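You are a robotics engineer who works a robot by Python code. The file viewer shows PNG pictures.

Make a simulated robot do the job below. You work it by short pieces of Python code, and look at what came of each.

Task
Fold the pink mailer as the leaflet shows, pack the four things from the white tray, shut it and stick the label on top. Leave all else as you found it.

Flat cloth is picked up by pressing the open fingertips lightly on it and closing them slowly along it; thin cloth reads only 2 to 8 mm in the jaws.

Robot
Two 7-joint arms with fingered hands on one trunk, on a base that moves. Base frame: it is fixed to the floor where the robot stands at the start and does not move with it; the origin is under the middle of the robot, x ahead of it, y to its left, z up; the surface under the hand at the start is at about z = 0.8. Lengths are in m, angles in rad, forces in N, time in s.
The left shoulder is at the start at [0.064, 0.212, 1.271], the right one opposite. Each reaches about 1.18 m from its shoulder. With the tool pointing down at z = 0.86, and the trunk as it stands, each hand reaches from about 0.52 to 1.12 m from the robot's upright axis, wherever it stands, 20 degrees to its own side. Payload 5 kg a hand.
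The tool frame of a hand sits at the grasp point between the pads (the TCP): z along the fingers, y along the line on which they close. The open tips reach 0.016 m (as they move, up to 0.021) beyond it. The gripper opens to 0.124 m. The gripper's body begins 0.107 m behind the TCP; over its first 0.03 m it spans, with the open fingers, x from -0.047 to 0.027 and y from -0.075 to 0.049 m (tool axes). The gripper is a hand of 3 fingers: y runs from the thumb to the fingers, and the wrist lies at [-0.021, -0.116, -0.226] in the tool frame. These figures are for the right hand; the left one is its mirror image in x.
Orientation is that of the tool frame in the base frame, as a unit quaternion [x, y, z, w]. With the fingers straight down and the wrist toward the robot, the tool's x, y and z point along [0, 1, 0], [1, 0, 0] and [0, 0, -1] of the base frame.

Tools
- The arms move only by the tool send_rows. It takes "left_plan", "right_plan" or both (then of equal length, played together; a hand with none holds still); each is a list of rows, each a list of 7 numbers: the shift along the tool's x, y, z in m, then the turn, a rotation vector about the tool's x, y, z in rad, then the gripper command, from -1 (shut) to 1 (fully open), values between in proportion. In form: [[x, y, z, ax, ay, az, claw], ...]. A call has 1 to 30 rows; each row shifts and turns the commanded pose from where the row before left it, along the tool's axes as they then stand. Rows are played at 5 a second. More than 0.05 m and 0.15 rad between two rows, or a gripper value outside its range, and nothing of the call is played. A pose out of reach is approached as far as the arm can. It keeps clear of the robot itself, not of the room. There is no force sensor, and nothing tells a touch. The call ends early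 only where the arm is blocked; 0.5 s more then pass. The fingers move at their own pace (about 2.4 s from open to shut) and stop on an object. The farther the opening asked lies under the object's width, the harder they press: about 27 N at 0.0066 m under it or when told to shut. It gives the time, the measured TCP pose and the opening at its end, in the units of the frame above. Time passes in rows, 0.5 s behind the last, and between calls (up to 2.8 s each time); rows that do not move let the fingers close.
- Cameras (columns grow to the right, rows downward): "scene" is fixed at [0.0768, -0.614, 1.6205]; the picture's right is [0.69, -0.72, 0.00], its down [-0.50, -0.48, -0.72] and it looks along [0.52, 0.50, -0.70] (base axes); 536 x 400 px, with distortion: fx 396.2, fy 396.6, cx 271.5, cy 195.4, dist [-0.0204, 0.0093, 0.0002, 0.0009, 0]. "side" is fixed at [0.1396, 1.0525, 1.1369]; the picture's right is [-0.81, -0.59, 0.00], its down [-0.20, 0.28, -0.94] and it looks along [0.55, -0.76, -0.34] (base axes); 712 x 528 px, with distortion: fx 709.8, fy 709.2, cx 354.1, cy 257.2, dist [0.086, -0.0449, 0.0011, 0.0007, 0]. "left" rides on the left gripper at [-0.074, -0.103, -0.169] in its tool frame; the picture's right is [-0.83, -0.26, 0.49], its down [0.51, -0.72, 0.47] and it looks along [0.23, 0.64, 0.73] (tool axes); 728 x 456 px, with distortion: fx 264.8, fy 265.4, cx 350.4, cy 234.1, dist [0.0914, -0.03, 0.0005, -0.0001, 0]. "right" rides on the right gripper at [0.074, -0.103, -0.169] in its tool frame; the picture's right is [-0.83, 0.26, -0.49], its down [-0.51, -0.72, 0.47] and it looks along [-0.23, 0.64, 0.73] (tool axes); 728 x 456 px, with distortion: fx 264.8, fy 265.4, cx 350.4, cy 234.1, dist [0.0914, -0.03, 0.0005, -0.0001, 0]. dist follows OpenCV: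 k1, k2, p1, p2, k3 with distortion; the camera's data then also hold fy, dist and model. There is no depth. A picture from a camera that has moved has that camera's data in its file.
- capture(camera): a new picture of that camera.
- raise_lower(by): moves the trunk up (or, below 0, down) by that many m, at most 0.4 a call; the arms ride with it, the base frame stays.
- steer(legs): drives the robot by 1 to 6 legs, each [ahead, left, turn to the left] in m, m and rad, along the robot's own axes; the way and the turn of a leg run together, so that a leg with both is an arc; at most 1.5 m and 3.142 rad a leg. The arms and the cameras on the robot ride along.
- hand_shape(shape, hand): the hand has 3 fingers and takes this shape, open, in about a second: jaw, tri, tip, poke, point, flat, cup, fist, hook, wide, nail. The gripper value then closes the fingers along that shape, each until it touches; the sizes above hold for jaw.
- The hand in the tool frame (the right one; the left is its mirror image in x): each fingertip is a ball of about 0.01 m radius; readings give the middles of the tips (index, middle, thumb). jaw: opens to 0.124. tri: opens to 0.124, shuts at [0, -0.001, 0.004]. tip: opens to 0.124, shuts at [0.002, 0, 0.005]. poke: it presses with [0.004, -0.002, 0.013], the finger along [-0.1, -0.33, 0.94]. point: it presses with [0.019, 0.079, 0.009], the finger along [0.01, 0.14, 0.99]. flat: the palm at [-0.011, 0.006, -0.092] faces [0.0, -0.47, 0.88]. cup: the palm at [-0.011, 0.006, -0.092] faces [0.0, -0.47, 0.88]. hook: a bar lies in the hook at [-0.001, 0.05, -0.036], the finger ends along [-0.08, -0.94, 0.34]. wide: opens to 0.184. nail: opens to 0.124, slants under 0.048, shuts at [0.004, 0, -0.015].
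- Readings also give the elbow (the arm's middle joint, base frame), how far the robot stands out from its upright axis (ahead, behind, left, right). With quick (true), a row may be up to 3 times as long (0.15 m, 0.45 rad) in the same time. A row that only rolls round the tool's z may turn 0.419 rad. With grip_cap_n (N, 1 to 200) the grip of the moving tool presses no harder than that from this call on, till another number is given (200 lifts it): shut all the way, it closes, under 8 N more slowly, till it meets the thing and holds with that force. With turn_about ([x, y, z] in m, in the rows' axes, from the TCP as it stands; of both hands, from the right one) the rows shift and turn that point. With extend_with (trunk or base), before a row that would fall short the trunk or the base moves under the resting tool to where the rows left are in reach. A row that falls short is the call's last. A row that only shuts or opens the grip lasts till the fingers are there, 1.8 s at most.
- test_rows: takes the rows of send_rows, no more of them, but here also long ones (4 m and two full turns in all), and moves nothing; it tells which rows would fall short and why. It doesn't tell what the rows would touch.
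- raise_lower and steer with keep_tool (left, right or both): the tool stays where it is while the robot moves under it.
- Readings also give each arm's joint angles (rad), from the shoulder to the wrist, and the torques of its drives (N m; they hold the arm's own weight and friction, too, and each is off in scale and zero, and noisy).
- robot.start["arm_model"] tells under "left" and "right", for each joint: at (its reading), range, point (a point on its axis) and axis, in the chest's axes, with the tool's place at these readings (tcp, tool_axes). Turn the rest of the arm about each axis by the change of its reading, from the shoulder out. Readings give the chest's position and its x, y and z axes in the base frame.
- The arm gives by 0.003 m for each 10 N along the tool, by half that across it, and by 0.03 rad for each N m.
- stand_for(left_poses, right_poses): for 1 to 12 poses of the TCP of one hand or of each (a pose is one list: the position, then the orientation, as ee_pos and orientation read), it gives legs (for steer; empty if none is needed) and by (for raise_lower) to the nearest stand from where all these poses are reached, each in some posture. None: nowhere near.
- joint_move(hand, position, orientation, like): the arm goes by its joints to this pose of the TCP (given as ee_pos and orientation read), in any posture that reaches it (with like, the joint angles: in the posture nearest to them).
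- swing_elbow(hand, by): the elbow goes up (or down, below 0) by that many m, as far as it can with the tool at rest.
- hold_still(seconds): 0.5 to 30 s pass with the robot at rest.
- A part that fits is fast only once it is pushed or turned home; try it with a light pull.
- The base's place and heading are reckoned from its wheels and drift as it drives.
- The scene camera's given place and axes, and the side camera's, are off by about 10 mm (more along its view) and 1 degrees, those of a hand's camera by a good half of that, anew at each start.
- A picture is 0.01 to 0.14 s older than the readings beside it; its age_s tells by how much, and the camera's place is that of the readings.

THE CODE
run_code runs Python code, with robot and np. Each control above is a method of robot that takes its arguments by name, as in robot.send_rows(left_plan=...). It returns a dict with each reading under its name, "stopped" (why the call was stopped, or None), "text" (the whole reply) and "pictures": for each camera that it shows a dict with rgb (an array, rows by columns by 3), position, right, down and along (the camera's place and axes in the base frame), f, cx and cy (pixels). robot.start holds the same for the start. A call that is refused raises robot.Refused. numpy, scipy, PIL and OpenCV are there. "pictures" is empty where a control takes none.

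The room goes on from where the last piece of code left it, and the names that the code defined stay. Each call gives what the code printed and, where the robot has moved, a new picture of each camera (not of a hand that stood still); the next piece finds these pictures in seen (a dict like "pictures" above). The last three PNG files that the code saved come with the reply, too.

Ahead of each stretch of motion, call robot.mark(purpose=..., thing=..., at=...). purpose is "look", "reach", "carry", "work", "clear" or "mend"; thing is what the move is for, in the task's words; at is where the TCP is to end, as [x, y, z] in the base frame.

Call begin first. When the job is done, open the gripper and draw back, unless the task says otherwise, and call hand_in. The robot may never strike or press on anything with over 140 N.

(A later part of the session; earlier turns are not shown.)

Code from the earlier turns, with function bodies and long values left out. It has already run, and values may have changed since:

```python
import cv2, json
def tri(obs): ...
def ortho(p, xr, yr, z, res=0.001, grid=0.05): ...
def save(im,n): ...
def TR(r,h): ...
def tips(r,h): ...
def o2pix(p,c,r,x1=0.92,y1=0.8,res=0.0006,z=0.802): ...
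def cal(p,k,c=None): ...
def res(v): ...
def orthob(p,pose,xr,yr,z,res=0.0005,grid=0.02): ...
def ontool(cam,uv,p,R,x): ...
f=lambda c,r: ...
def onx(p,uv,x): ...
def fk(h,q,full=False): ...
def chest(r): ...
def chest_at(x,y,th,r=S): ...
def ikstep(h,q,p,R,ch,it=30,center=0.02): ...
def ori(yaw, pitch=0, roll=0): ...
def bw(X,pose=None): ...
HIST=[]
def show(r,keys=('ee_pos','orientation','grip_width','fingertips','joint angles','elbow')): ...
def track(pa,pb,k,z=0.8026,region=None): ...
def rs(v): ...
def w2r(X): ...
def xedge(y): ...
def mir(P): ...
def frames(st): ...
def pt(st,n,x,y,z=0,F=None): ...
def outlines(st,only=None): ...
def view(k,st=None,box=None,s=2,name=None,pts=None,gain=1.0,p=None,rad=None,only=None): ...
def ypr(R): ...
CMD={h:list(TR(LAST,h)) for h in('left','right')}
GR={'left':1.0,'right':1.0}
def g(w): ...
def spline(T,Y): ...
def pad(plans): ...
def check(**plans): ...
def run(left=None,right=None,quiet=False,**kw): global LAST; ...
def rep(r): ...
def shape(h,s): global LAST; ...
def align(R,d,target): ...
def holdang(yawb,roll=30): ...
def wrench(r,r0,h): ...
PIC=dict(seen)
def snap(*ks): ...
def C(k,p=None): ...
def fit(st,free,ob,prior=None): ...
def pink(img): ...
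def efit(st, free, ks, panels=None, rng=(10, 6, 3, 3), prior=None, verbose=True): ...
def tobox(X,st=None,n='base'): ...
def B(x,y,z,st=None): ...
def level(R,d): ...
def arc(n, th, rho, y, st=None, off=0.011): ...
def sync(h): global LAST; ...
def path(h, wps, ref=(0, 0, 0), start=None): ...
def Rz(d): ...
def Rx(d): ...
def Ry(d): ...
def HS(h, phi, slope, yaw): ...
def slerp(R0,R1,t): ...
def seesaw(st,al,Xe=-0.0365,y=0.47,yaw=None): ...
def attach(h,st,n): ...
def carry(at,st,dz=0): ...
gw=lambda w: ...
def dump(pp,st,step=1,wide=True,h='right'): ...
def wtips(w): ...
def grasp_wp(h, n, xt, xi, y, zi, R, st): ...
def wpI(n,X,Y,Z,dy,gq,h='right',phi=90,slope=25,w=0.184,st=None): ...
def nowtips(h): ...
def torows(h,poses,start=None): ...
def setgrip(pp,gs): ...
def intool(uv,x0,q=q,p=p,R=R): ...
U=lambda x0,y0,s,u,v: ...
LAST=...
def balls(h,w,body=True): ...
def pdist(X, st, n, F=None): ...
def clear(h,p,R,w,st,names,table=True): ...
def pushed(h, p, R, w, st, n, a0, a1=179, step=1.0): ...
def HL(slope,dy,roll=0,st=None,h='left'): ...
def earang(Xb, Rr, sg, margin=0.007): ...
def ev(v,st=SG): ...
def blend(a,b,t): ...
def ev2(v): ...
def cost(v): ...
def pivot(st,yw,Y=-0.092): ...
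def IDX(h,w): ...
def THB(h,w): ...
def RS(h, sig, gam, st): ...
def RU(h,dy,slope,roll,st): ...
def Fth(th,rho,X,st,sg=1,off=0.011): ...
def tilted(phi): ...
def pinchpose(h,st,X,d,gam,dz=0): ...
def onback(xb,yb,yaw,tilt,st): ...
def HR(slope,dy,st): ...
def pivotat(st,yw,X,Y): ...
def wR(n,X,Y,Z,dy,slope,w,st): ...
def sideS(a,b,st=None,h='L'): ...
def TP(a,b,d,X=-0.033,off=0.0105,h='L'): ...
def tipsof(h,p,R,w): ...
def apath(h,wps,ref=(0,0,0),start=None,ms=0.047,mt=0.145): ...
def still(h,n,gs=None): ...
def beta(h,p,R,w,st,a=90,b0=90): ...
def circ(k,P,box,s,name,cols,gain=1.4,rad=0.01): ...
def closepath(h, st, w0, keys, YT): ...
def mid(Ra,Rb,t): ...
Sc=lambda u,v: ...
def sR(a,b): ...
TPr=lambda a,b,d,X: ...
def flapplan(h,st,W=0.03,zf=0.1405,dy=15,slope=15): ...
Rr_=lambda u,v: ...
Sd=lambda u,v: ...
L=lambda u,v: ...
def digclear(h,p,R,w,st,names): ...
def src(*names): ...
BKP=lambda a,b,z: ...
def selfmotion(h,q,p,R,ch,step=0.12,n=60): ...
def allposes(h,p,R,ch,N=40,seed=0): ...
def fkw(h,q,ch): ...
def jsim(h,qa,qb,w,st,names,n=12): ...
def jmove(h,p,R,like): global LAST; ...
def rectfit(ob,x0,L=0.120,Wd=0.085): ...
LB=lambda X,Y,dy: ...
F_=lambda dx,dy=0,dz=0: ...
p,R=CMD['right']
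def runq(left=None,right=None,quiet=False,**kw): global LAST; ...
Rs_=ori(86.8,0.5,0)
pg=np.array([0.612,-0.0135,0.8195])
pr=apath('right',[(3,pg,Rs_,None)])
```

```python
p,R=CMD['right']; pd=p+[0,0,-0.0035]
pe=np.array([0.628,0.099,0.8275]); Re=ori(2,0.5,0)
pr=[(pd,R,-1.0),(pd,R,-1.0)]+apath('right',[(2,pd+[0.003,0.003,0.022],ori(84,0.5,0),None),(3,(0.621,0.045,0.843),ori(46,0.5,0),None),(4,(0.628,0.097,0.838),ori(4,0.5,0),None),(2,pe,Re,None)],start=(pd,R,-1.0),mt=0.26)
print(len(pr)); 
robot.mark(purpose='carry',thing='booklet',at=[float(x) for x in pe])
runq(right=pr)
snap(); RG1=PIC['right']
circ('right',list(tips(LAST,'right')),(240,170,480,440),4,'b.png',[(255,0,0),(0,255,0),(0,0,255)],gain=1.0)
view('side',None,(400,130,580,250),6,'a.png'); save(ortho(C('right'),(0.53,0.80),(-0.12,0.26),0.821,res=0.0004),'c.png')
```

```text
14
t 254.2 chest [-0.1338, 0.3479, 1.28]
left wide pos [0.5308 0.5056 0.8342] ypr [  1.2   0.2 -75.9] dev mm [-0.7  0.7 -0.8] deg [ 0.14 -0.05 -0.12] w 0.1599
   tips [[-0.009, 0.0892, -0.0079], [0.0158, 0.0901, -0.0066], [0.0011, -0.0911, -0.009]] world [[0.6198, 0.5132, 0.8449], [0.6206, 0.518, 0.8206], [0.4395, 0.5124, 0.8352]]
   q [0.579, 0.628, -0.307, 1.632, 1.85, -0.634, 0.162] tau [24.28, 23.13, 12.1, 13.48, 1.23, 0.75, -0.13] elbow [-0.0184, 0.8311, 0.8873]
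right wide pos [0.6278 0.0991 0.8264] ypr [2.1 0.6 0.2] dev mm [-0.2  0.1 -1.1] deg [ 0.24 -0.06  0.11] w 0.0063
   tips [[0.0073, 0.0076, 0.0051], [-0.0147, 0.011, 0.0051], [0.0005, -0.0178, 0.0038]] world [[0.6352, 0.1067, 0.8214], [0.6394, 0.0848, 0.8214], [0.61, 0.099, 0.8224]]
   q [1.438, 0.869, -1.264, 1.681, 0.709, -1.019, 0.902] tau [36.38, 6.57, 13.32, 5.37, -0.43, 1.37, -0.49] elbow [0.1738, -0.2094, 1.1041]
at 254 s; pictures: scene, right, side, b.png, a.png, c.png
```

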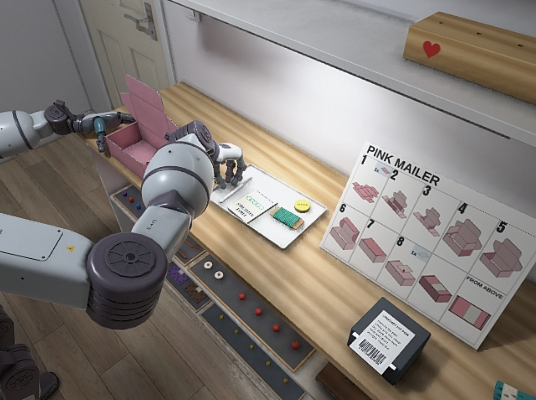

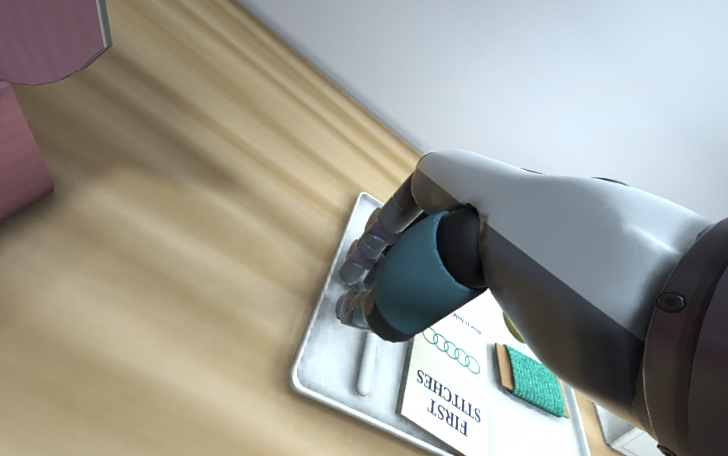

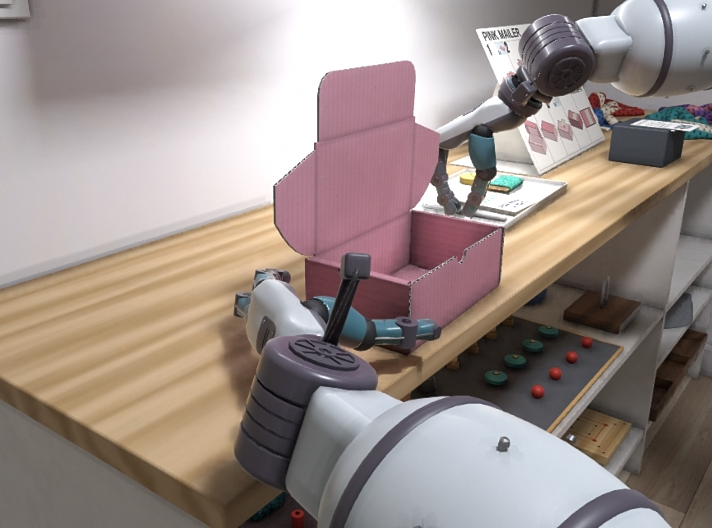

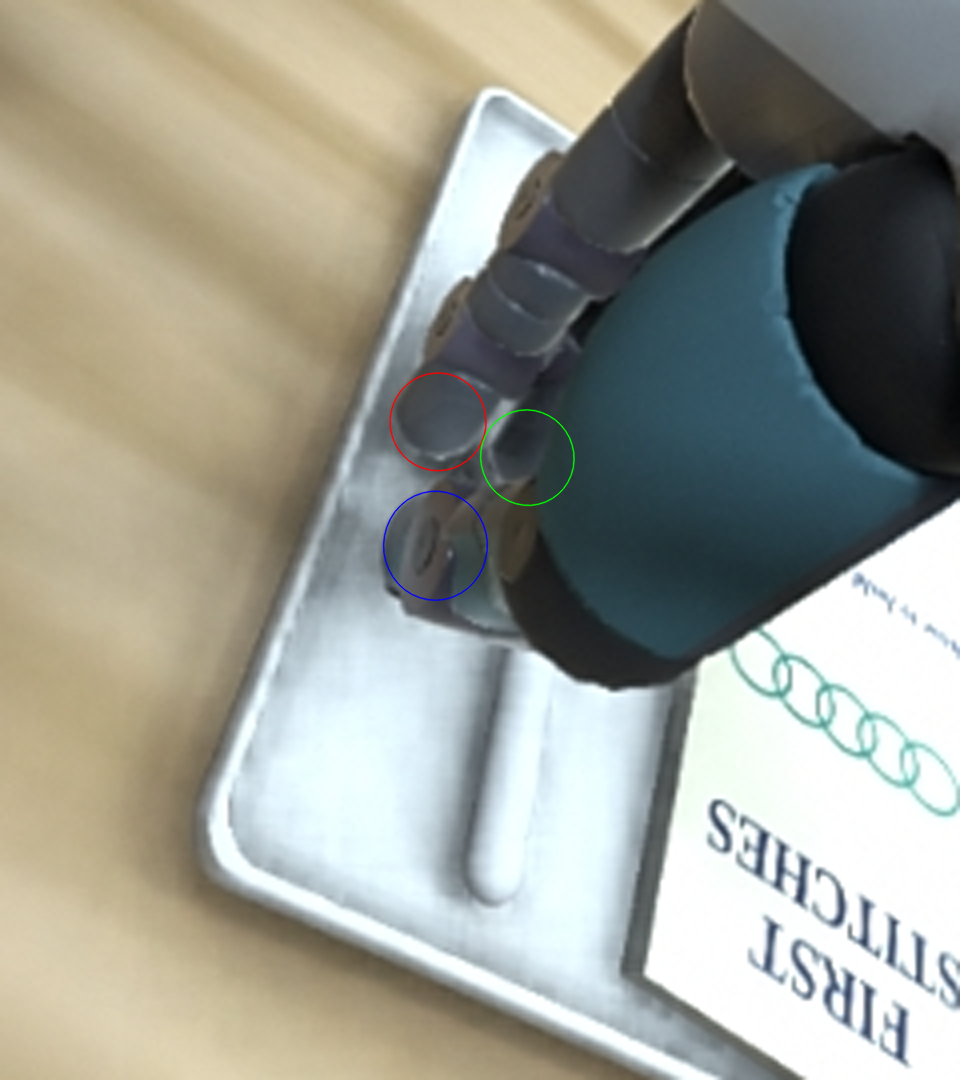

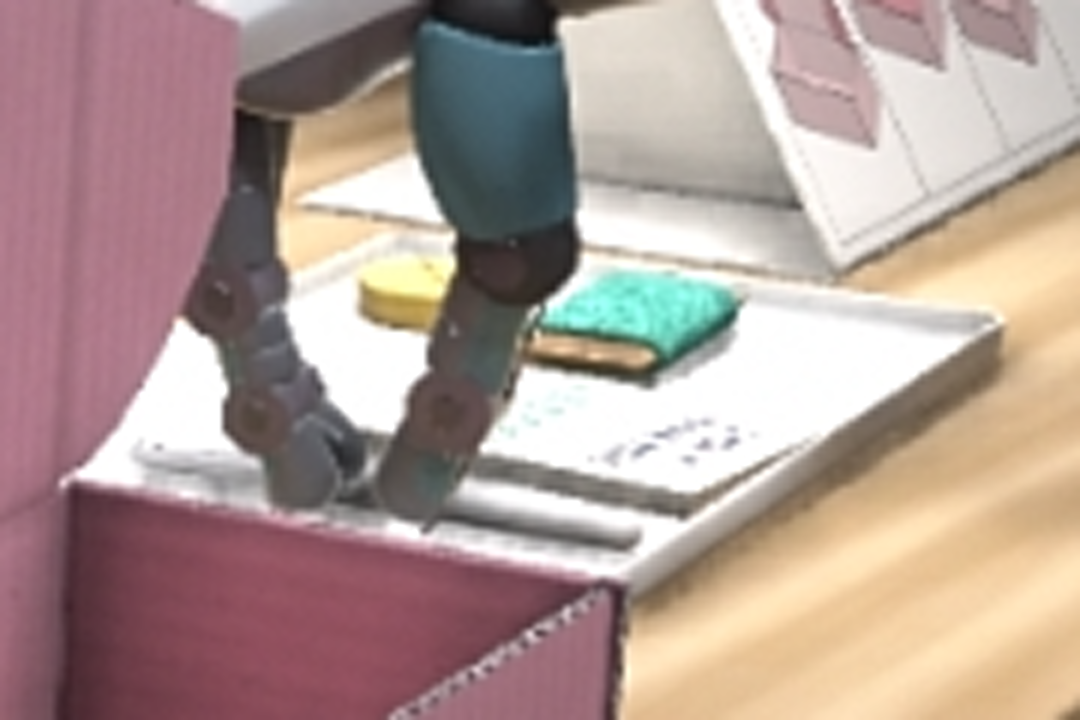

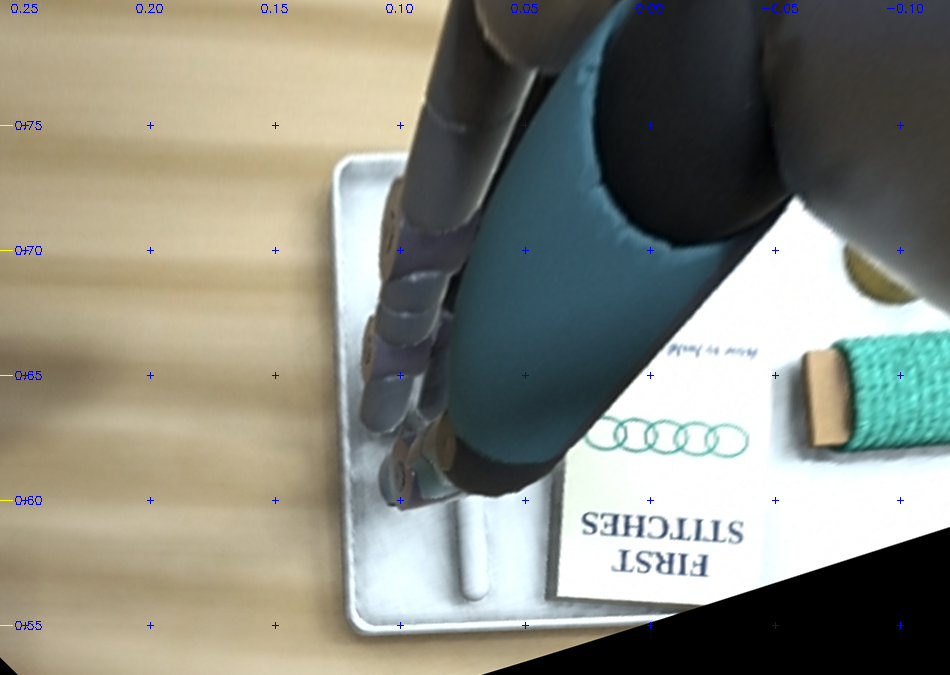

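```python
def avg(k,n=8):
    ims=[]
    for i in range(n):
        snap(k); ims.append(PIC[k]['rgb'].astype(float))
    return np.mean(ims,0)
def zoom(av,box,s,name,gam=1.6):
    a=cv2.resize(av[box[1]:box[3],box[0]:box[2]],None,fx=s,fy=s,interpolation=cv2.INTER_LANCZOS4); a=np.clip(255*(np.clip(a,0,255)/255)**(1/gam),0,255).astype(np.uint8); save(a,name); return a
av=avg('side'); zoom(av,(428,170,494,226),18,'a.png'); zoom(av,(385,305,455,352),18,'b.png')
al=avg('left'); zoom(al,(270,150,360,240),12,'c.png')
```

```text
at 254 s; pictures: a.png, b.png, c.png
```

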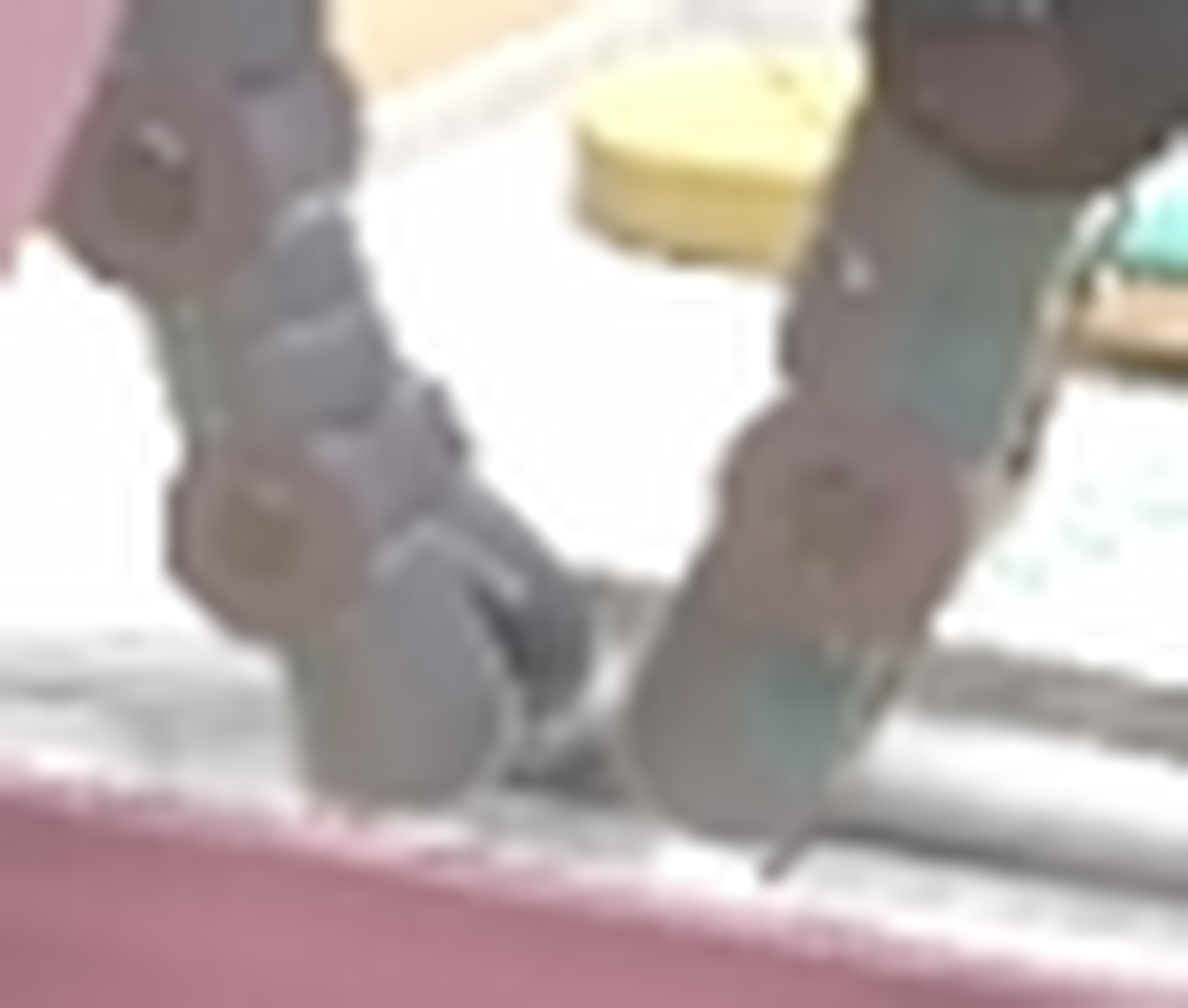

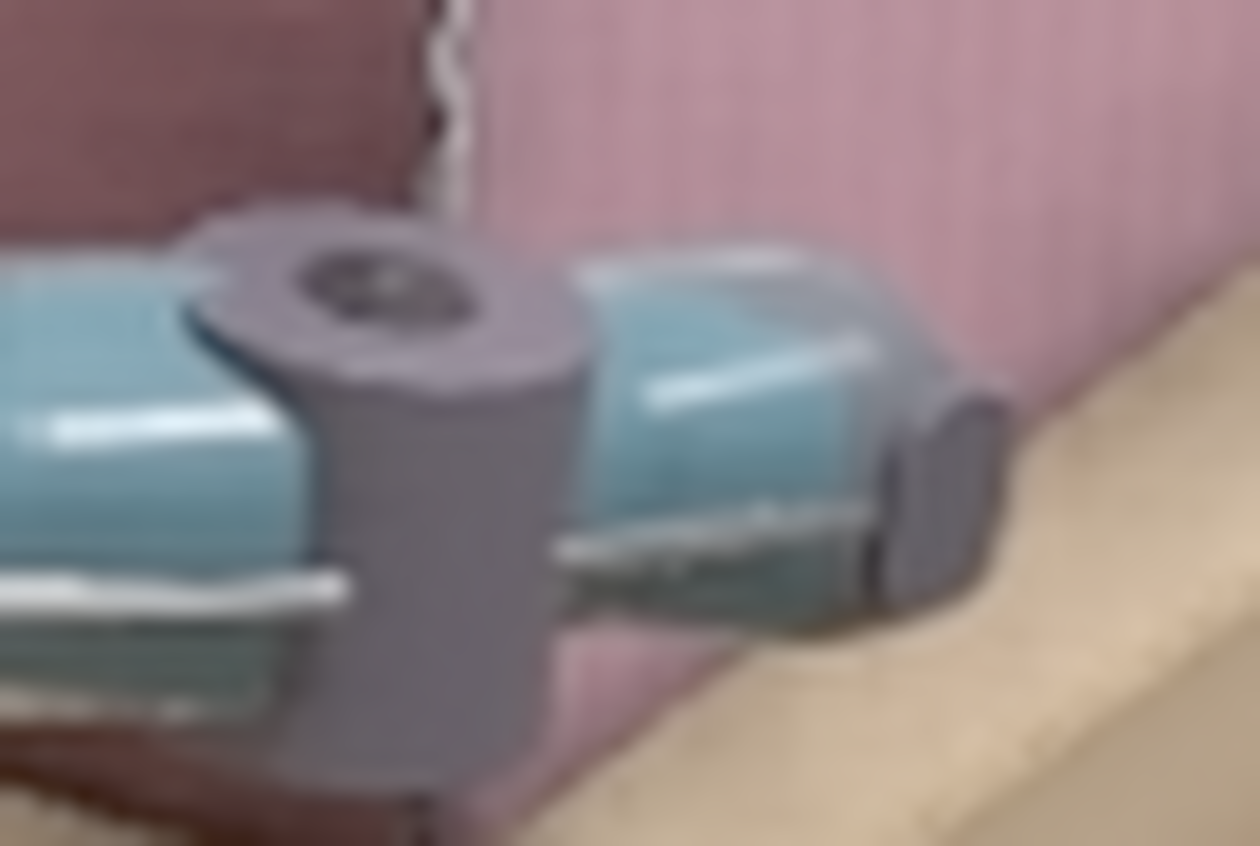

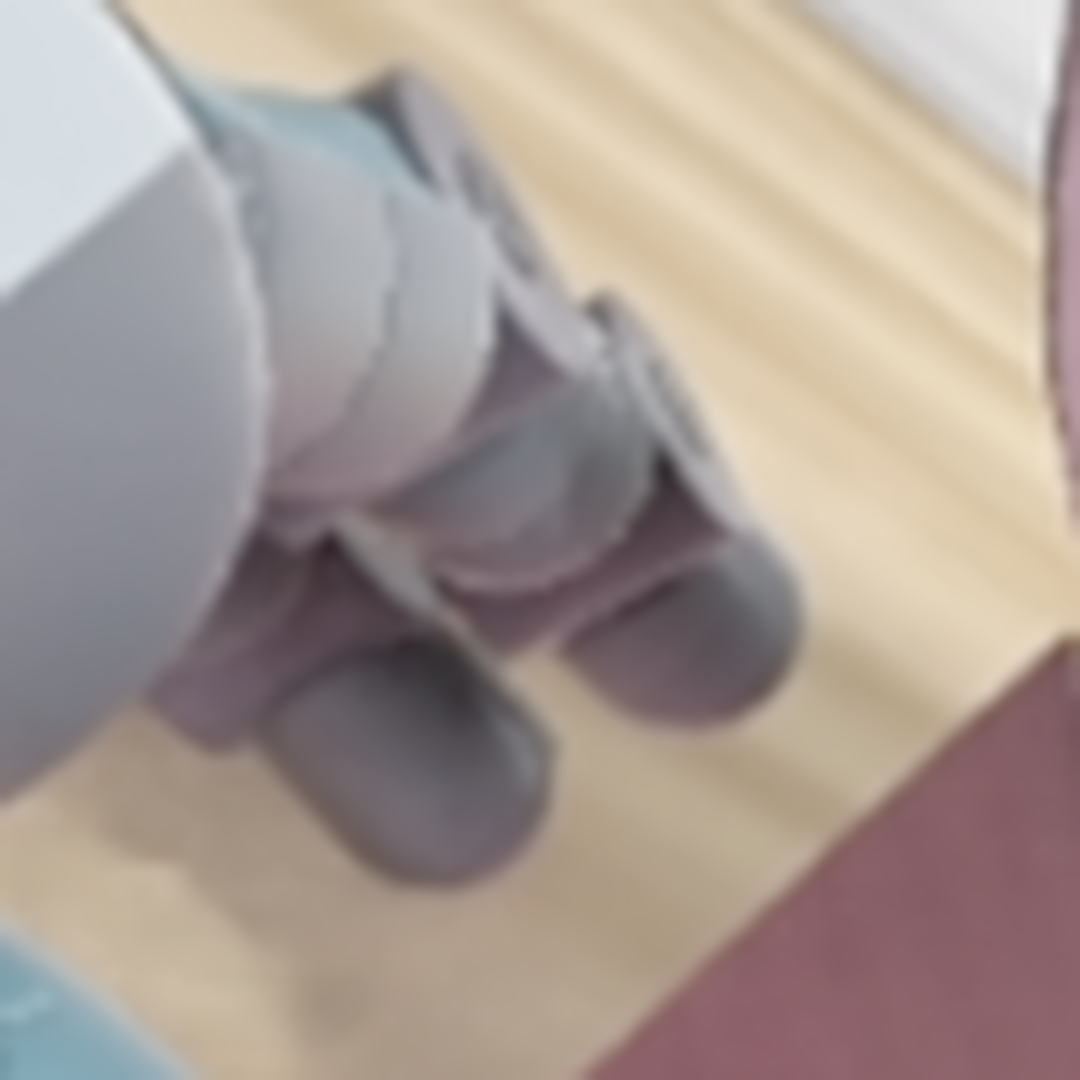

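```python
p,R=CMD['right']
pr=apath('right',[(2,p+[0,-0.008,0.02],ori(10,0.5,0),gw(0.10)),(4,(0.622,0.035,0.856),ori(50,0.5,0),gw(0.124)),(5,(0.618,-0.014,0.846),ori(86.8,0.5,0),None)],start=(p,R,gw(0.03)))
robot.mark(purpose='mend',thing='booklet',at=[0.618,-0.014,0.818])
run(right=pr,quiet=True)
r=shape('right','tip'); rep(r)
snap(); save(ortho(C('right'),(0.53,0.80),(-0.22,0.16),0.8118,res=0.0004),'a.png')
circ('right',list(tips(LAST,'right')),(240,150,480,440),4,'b.png',[(255,0,0),(0,255,0),(0,0,255)],gain=1.0)
view('side',None,(420,110,600,250),6,'c.png')
```

```text
t 258.4 chest [-0.1343, 0.3469, 1.2789]
left wide pos [0.5308 0.5055 0.8341] ypr [  1.2   0.2 -75.9] dev mm [-0.7  0.6 -0.9] deg [ 0.14 -0.05 -0.12] w 0.1599
   tips [[-0.009, 0.0892, -0.0079], [0.0158, 0.0901, -0.0066], [0.0011, -0.0911, -0.009]] world [[0.6198, 0.5131, 0.8448], [0.6206, 0.5179, 0.8205], [0.4395, 0.5123, 0.8351]]
   q [0.581, 0.63, -0.307, 1.635, 1.848, -0.634, 0.164] tau [24.19, 22.72, 12.02, 13.78, 1.15, 0.81, -0.14] elbow [-0.0183, 0.8325, 0.8889]
right tip pos [ 0.618  -0.0136  0.8471] ypr [86.7  0.7 -0.1] dev mm [0.  0.4 1.1] deg [ 0.18 -0.11 -0.12] w 0.1166
   tips [[0.0006, 0.0707, 0.0029], [-0.0131, -0.0039, -0.0538], [-0.0004, -0.0718, 0.0017]] world [[0.6215, 0.057, 0.8451], [0.6307, -0.0189, 0.9009], [0.6142, -0.0853, 0.8445]]
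   q [1.532, 0.836, -1.185, 1.108, 1.936, -1.311, -1.414] tau [39.57, 8.0, 12.01, 3.94, 1.29, 0.43, -0.51] elbow [0.1946, -0.1984, 1.1252]
at 259 s; pictures: scene, right, side, a.png, b.png, c.png
```

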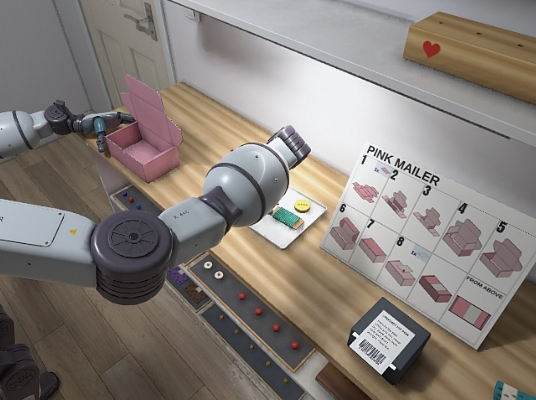

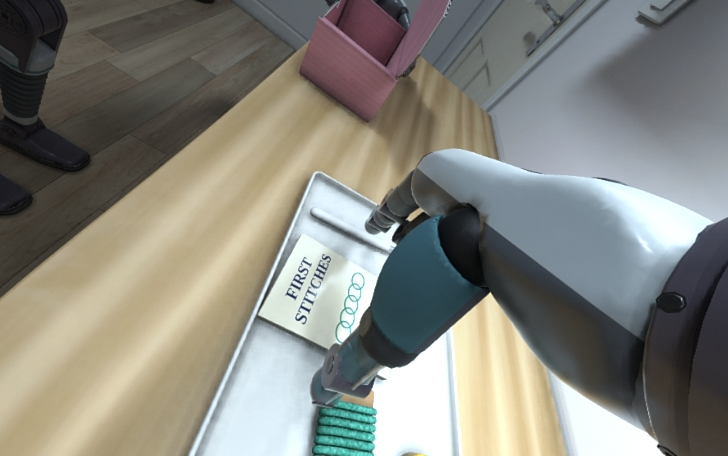

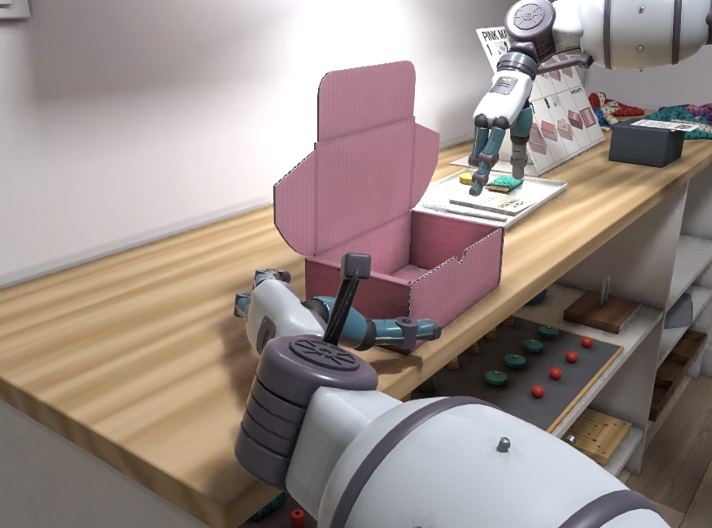

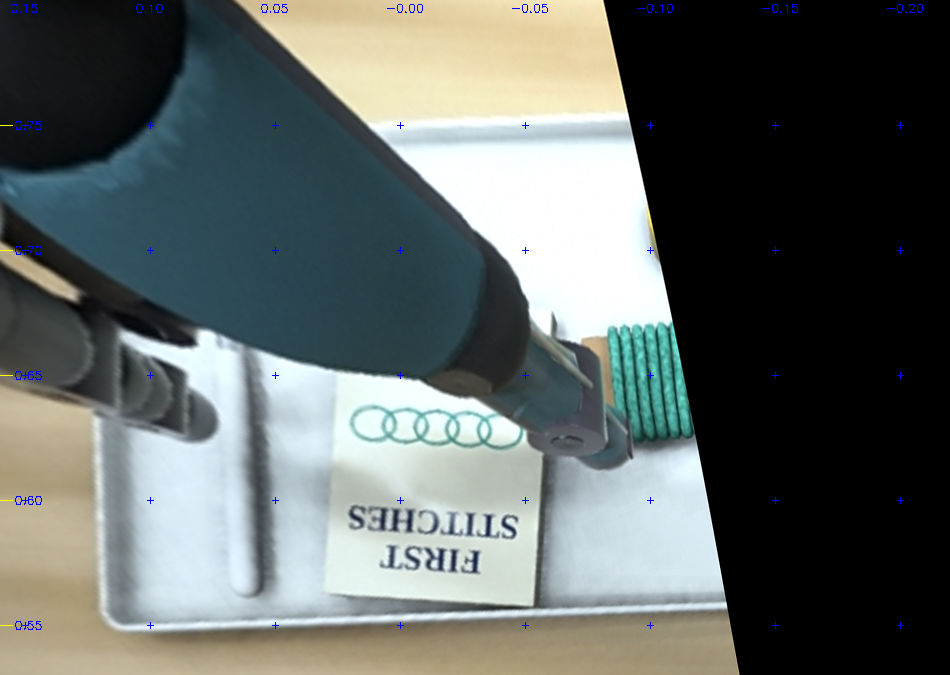

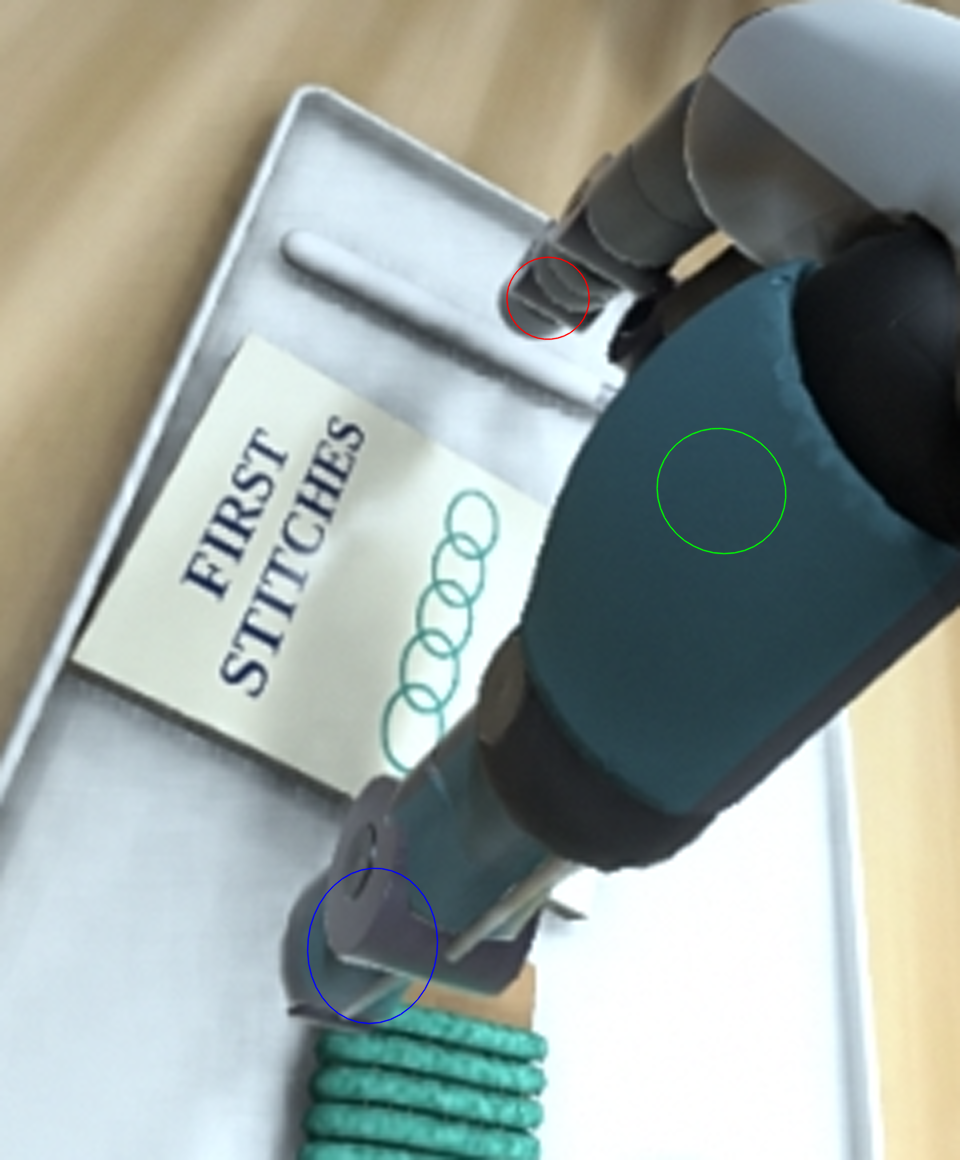

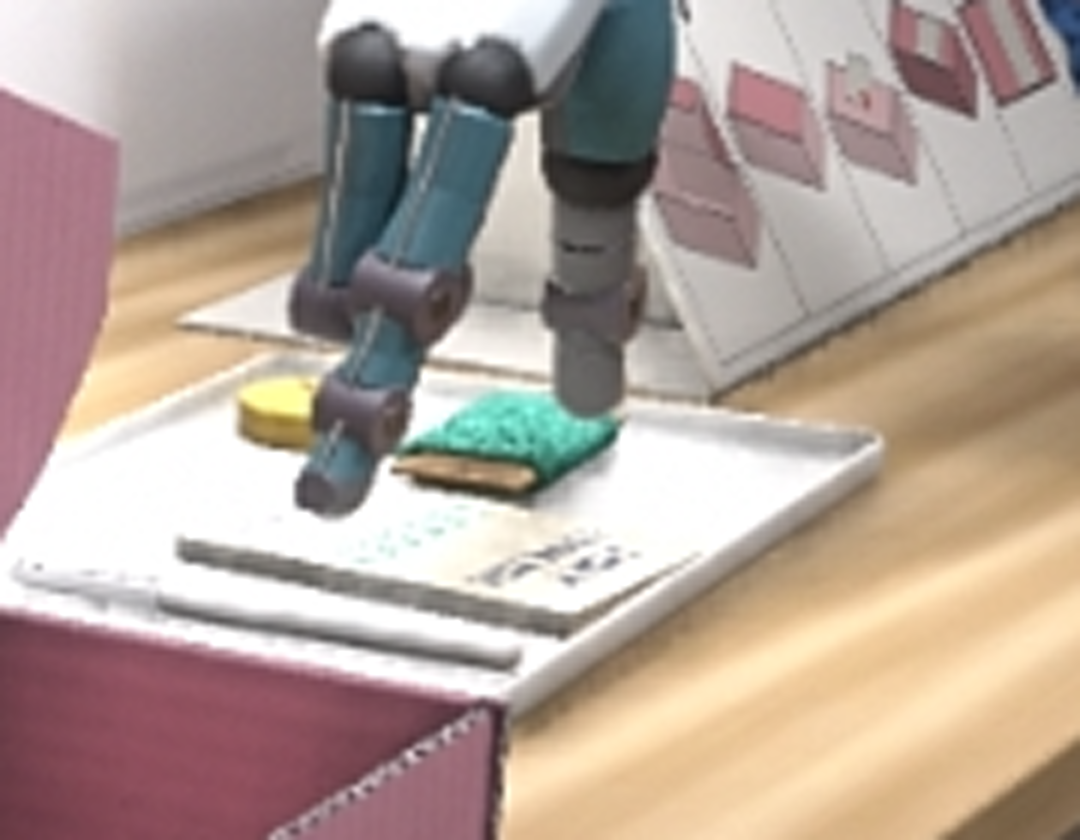

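```python
Rs_=ori(86.8,1.2,0); pg=np.array([0.616,-0.0148,0.8168])
pr=apath('right',[(3,pg+[0,0,0.017],Rs_,g(0.092)),(3,pg,Rs_,None)],start=(*CMD['right'],g(0.092)))
robot.mark(purpose='reach',thing='booklet',at=[float(x) for x in pg])
run(right=pr+[(pg,Rs_,-1.0)]*3,grip_cap_n=8)
snap('right','side'); RG0=PIC['right']
circ('right',list(tips(LAST,'right')),(240,170,480,440),4,'b.png',[(255,0,0),(0,255,0),(0,0,255)],gain=1.0)
view('side',None,(440,160,560,235),10,'a.png')
```

```text
t 261.3 chest [-0.136, 0.3487, 1.2782]
left wide pos [0.531  0.5047 0.8357] ypr [  1.4  -0.  -75.9] dev mm [-0.5 -0.2  0.7] deg [ 0.07  0.01 -0.17] w 0.1599
   tips [[-0.009, 0.0892, -0.0079], [0.0158, 0.0901, -0.0066], [0.0011, -0.0911, -0.009]] world [[0.6201, 0.5122, 0.8463], [0.6208, 0.517, 0.822], [0.4397, 0.5116, 0.8368]]
   q [0.581, 0.628, -0.307, 1.635, 1.848, -0.634, 0.164] tau [24.79, 23.93, 11.83, 14.24, 1.21, 0.87, -0.26] elbow [-0.0183, 0.8325, 0.8889]
right tip pos [ 0.6158 -0.0157  0.8193] ypr [86.7  0.6 -0.1] dev mm [-0.2 -0.9  2.5] deg [-0.63 -0.06 -0.12] w 0.0967
   tips [[-0.0013, 0.0637, 0.0051], [-0.0128, -0.0043, -0.0557], [-0.0005, -0.0534, 0.0029]] world [[0.6208, 0.0479, 0.8148], [0.6282, -0.0213, 0.875], [0.6132, -0.069, 0.8159]]
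   q [1.499, 0.82, -1.178, 1.082, 1.927, -1.295, -1.442] tau [35.36, 6.46, 8.67, 5.09, 1.41, 0.68, -0.54] elbow [0.1989, -0.1917, 1.1136]
at 261 s; pictures: scene, right, side, b.png, a.png
```

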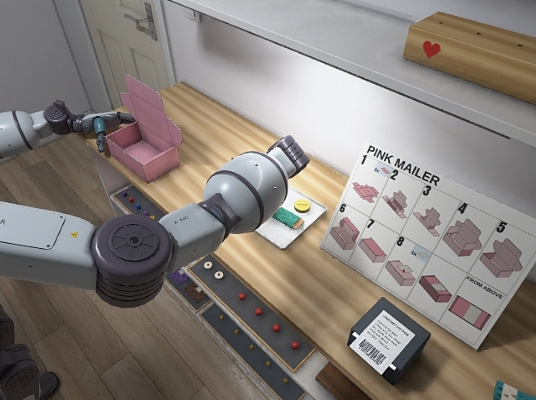

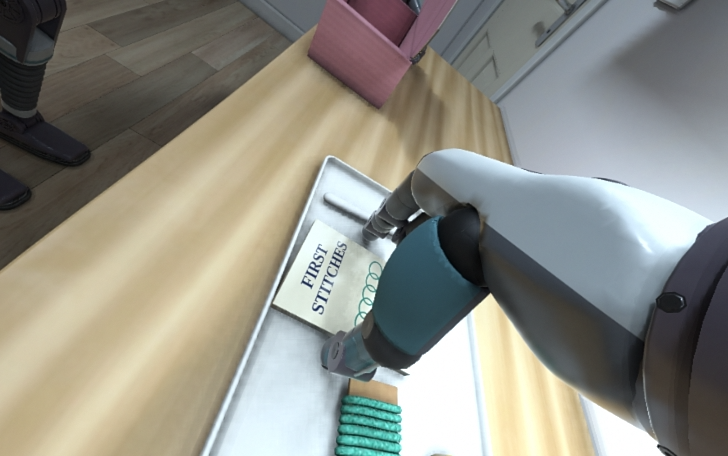

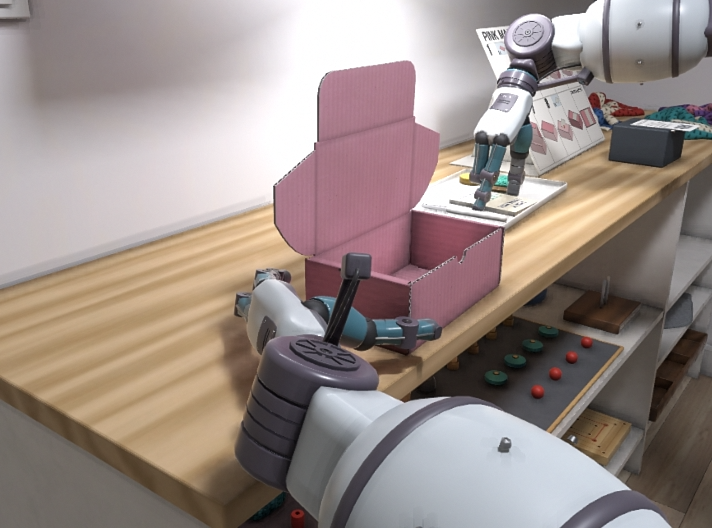

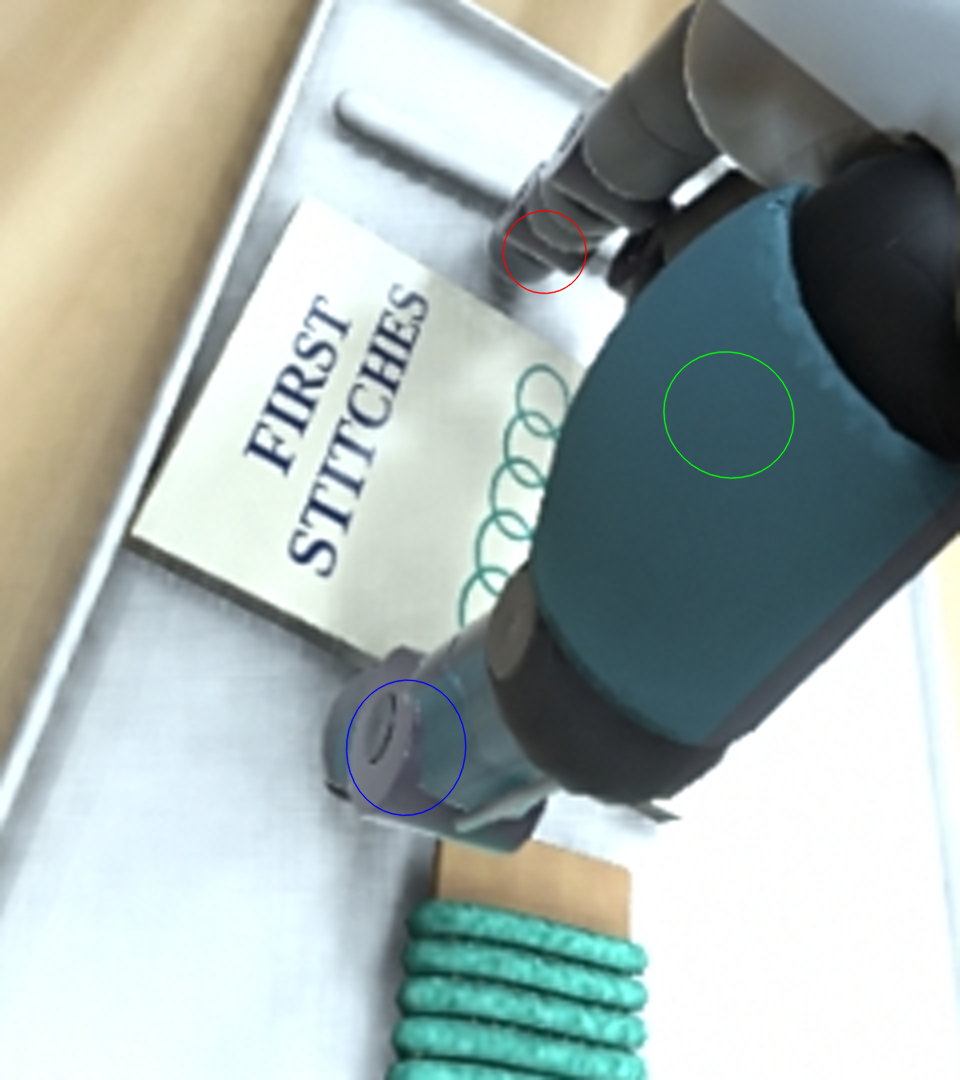

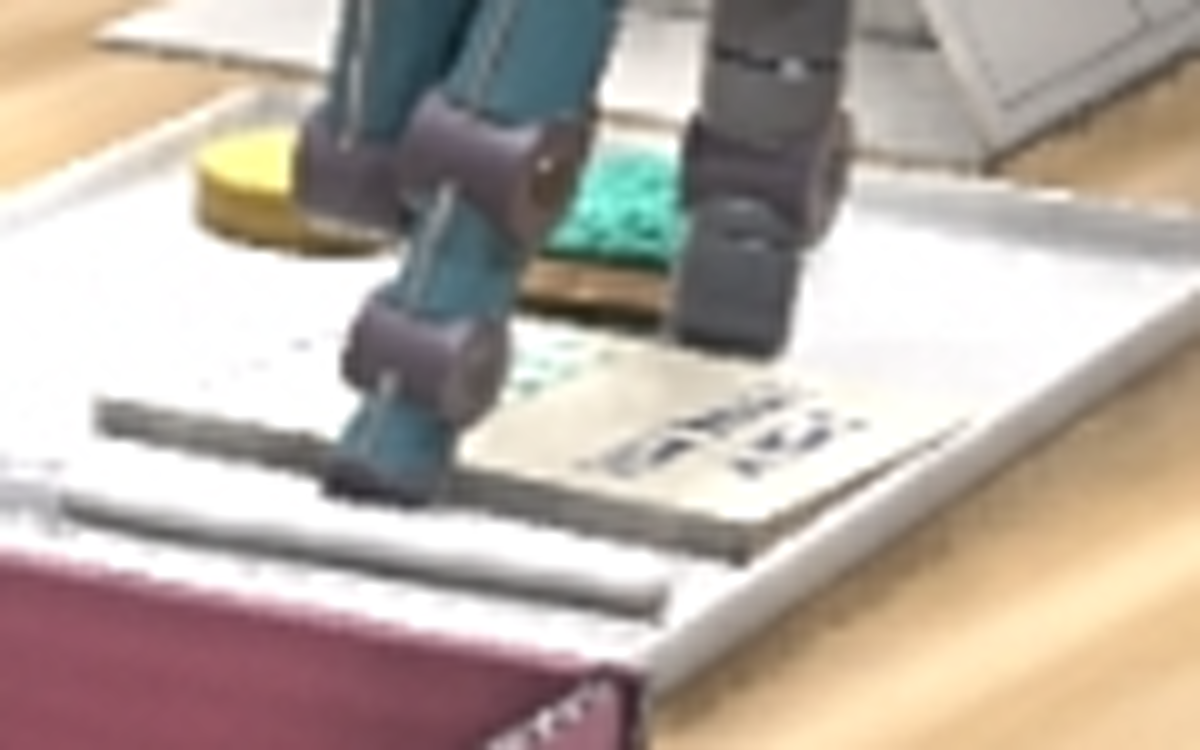

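```python
Rs_=ori(86.8,1.6,0); pg=np.array([0.616,-0.0148,0.8192])
robot.mark(purpose='reach',thing='booklet',at=[float(x) for x in pg])
run(right=[(pg,Rs_,-1.0)]*5,grip_cap_n=10)
snap('right','side'); RG0=PIC['right']
circ('right',list(tips(LAST,'right')),(240,170,480,440),4,'b.png',[(255,0,0),(0,255,0),(0,0,255)],gain=1.0)
view('side',None,(440,160,560,235),10,'a.png')
```

```text
t 262.8 chest [-0.1357, 0.3486, 1.2782]
left wide pos [0.5313 0.5047 0.8357] ypr [  1.2   0.2 -75.9] dev mm [-0.2 -0.2  0.7] deg [ 0.14 -0.05 -0.12] w 0.1599
   tips [[-0.009, 0.0892, -0.0079], [0.0158, 0.0901, -0.0066], [0.0011, -0.0911, -0.009]] world [[0.6203, 0.5123, 0.8464], [0.6211, 0.5171, 0.8221], [0.44, 0.5115, 0.8367]]
   q [0.581, 0.63, -0.307, 1.635, 1.848, -0.634, 0.164] tau [24.74, 22.88, 11.64, 13.91, 1.18, 0.72, -0.26] elbow [-0.0183, 0.8325, 0.8889]
right tip pos [ 0.6157 -0.0169  0.8205] ypr [86.8  0.9 -0.1] dev mm [-0.3 -2.1  1.3] deg [-0.68 -0.05 -0.01] w 0.0942
   tips [[-0.0013, 0.0637, 0.0051], [-0.0128, -0.0043, -0.0557], [-0.0006, -0.0493, 0.0027]] world [[0.6206, 0.0467, 0.8164], [0.6281, -0.0228, 0.8761], [0.6135, -0.0661, 0.817]]
   q [1.497, 0.82, -1.173, 1.079, 1.932, -1.297, -1.445] tau [36.6, 5.92, 9.29, 5.07, 1.61, 0.41, -0.43] elbow [0.1974, -0.1932, 1.1169]
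at 263 s; pictures: scene, right, side, b.png, a.png
```

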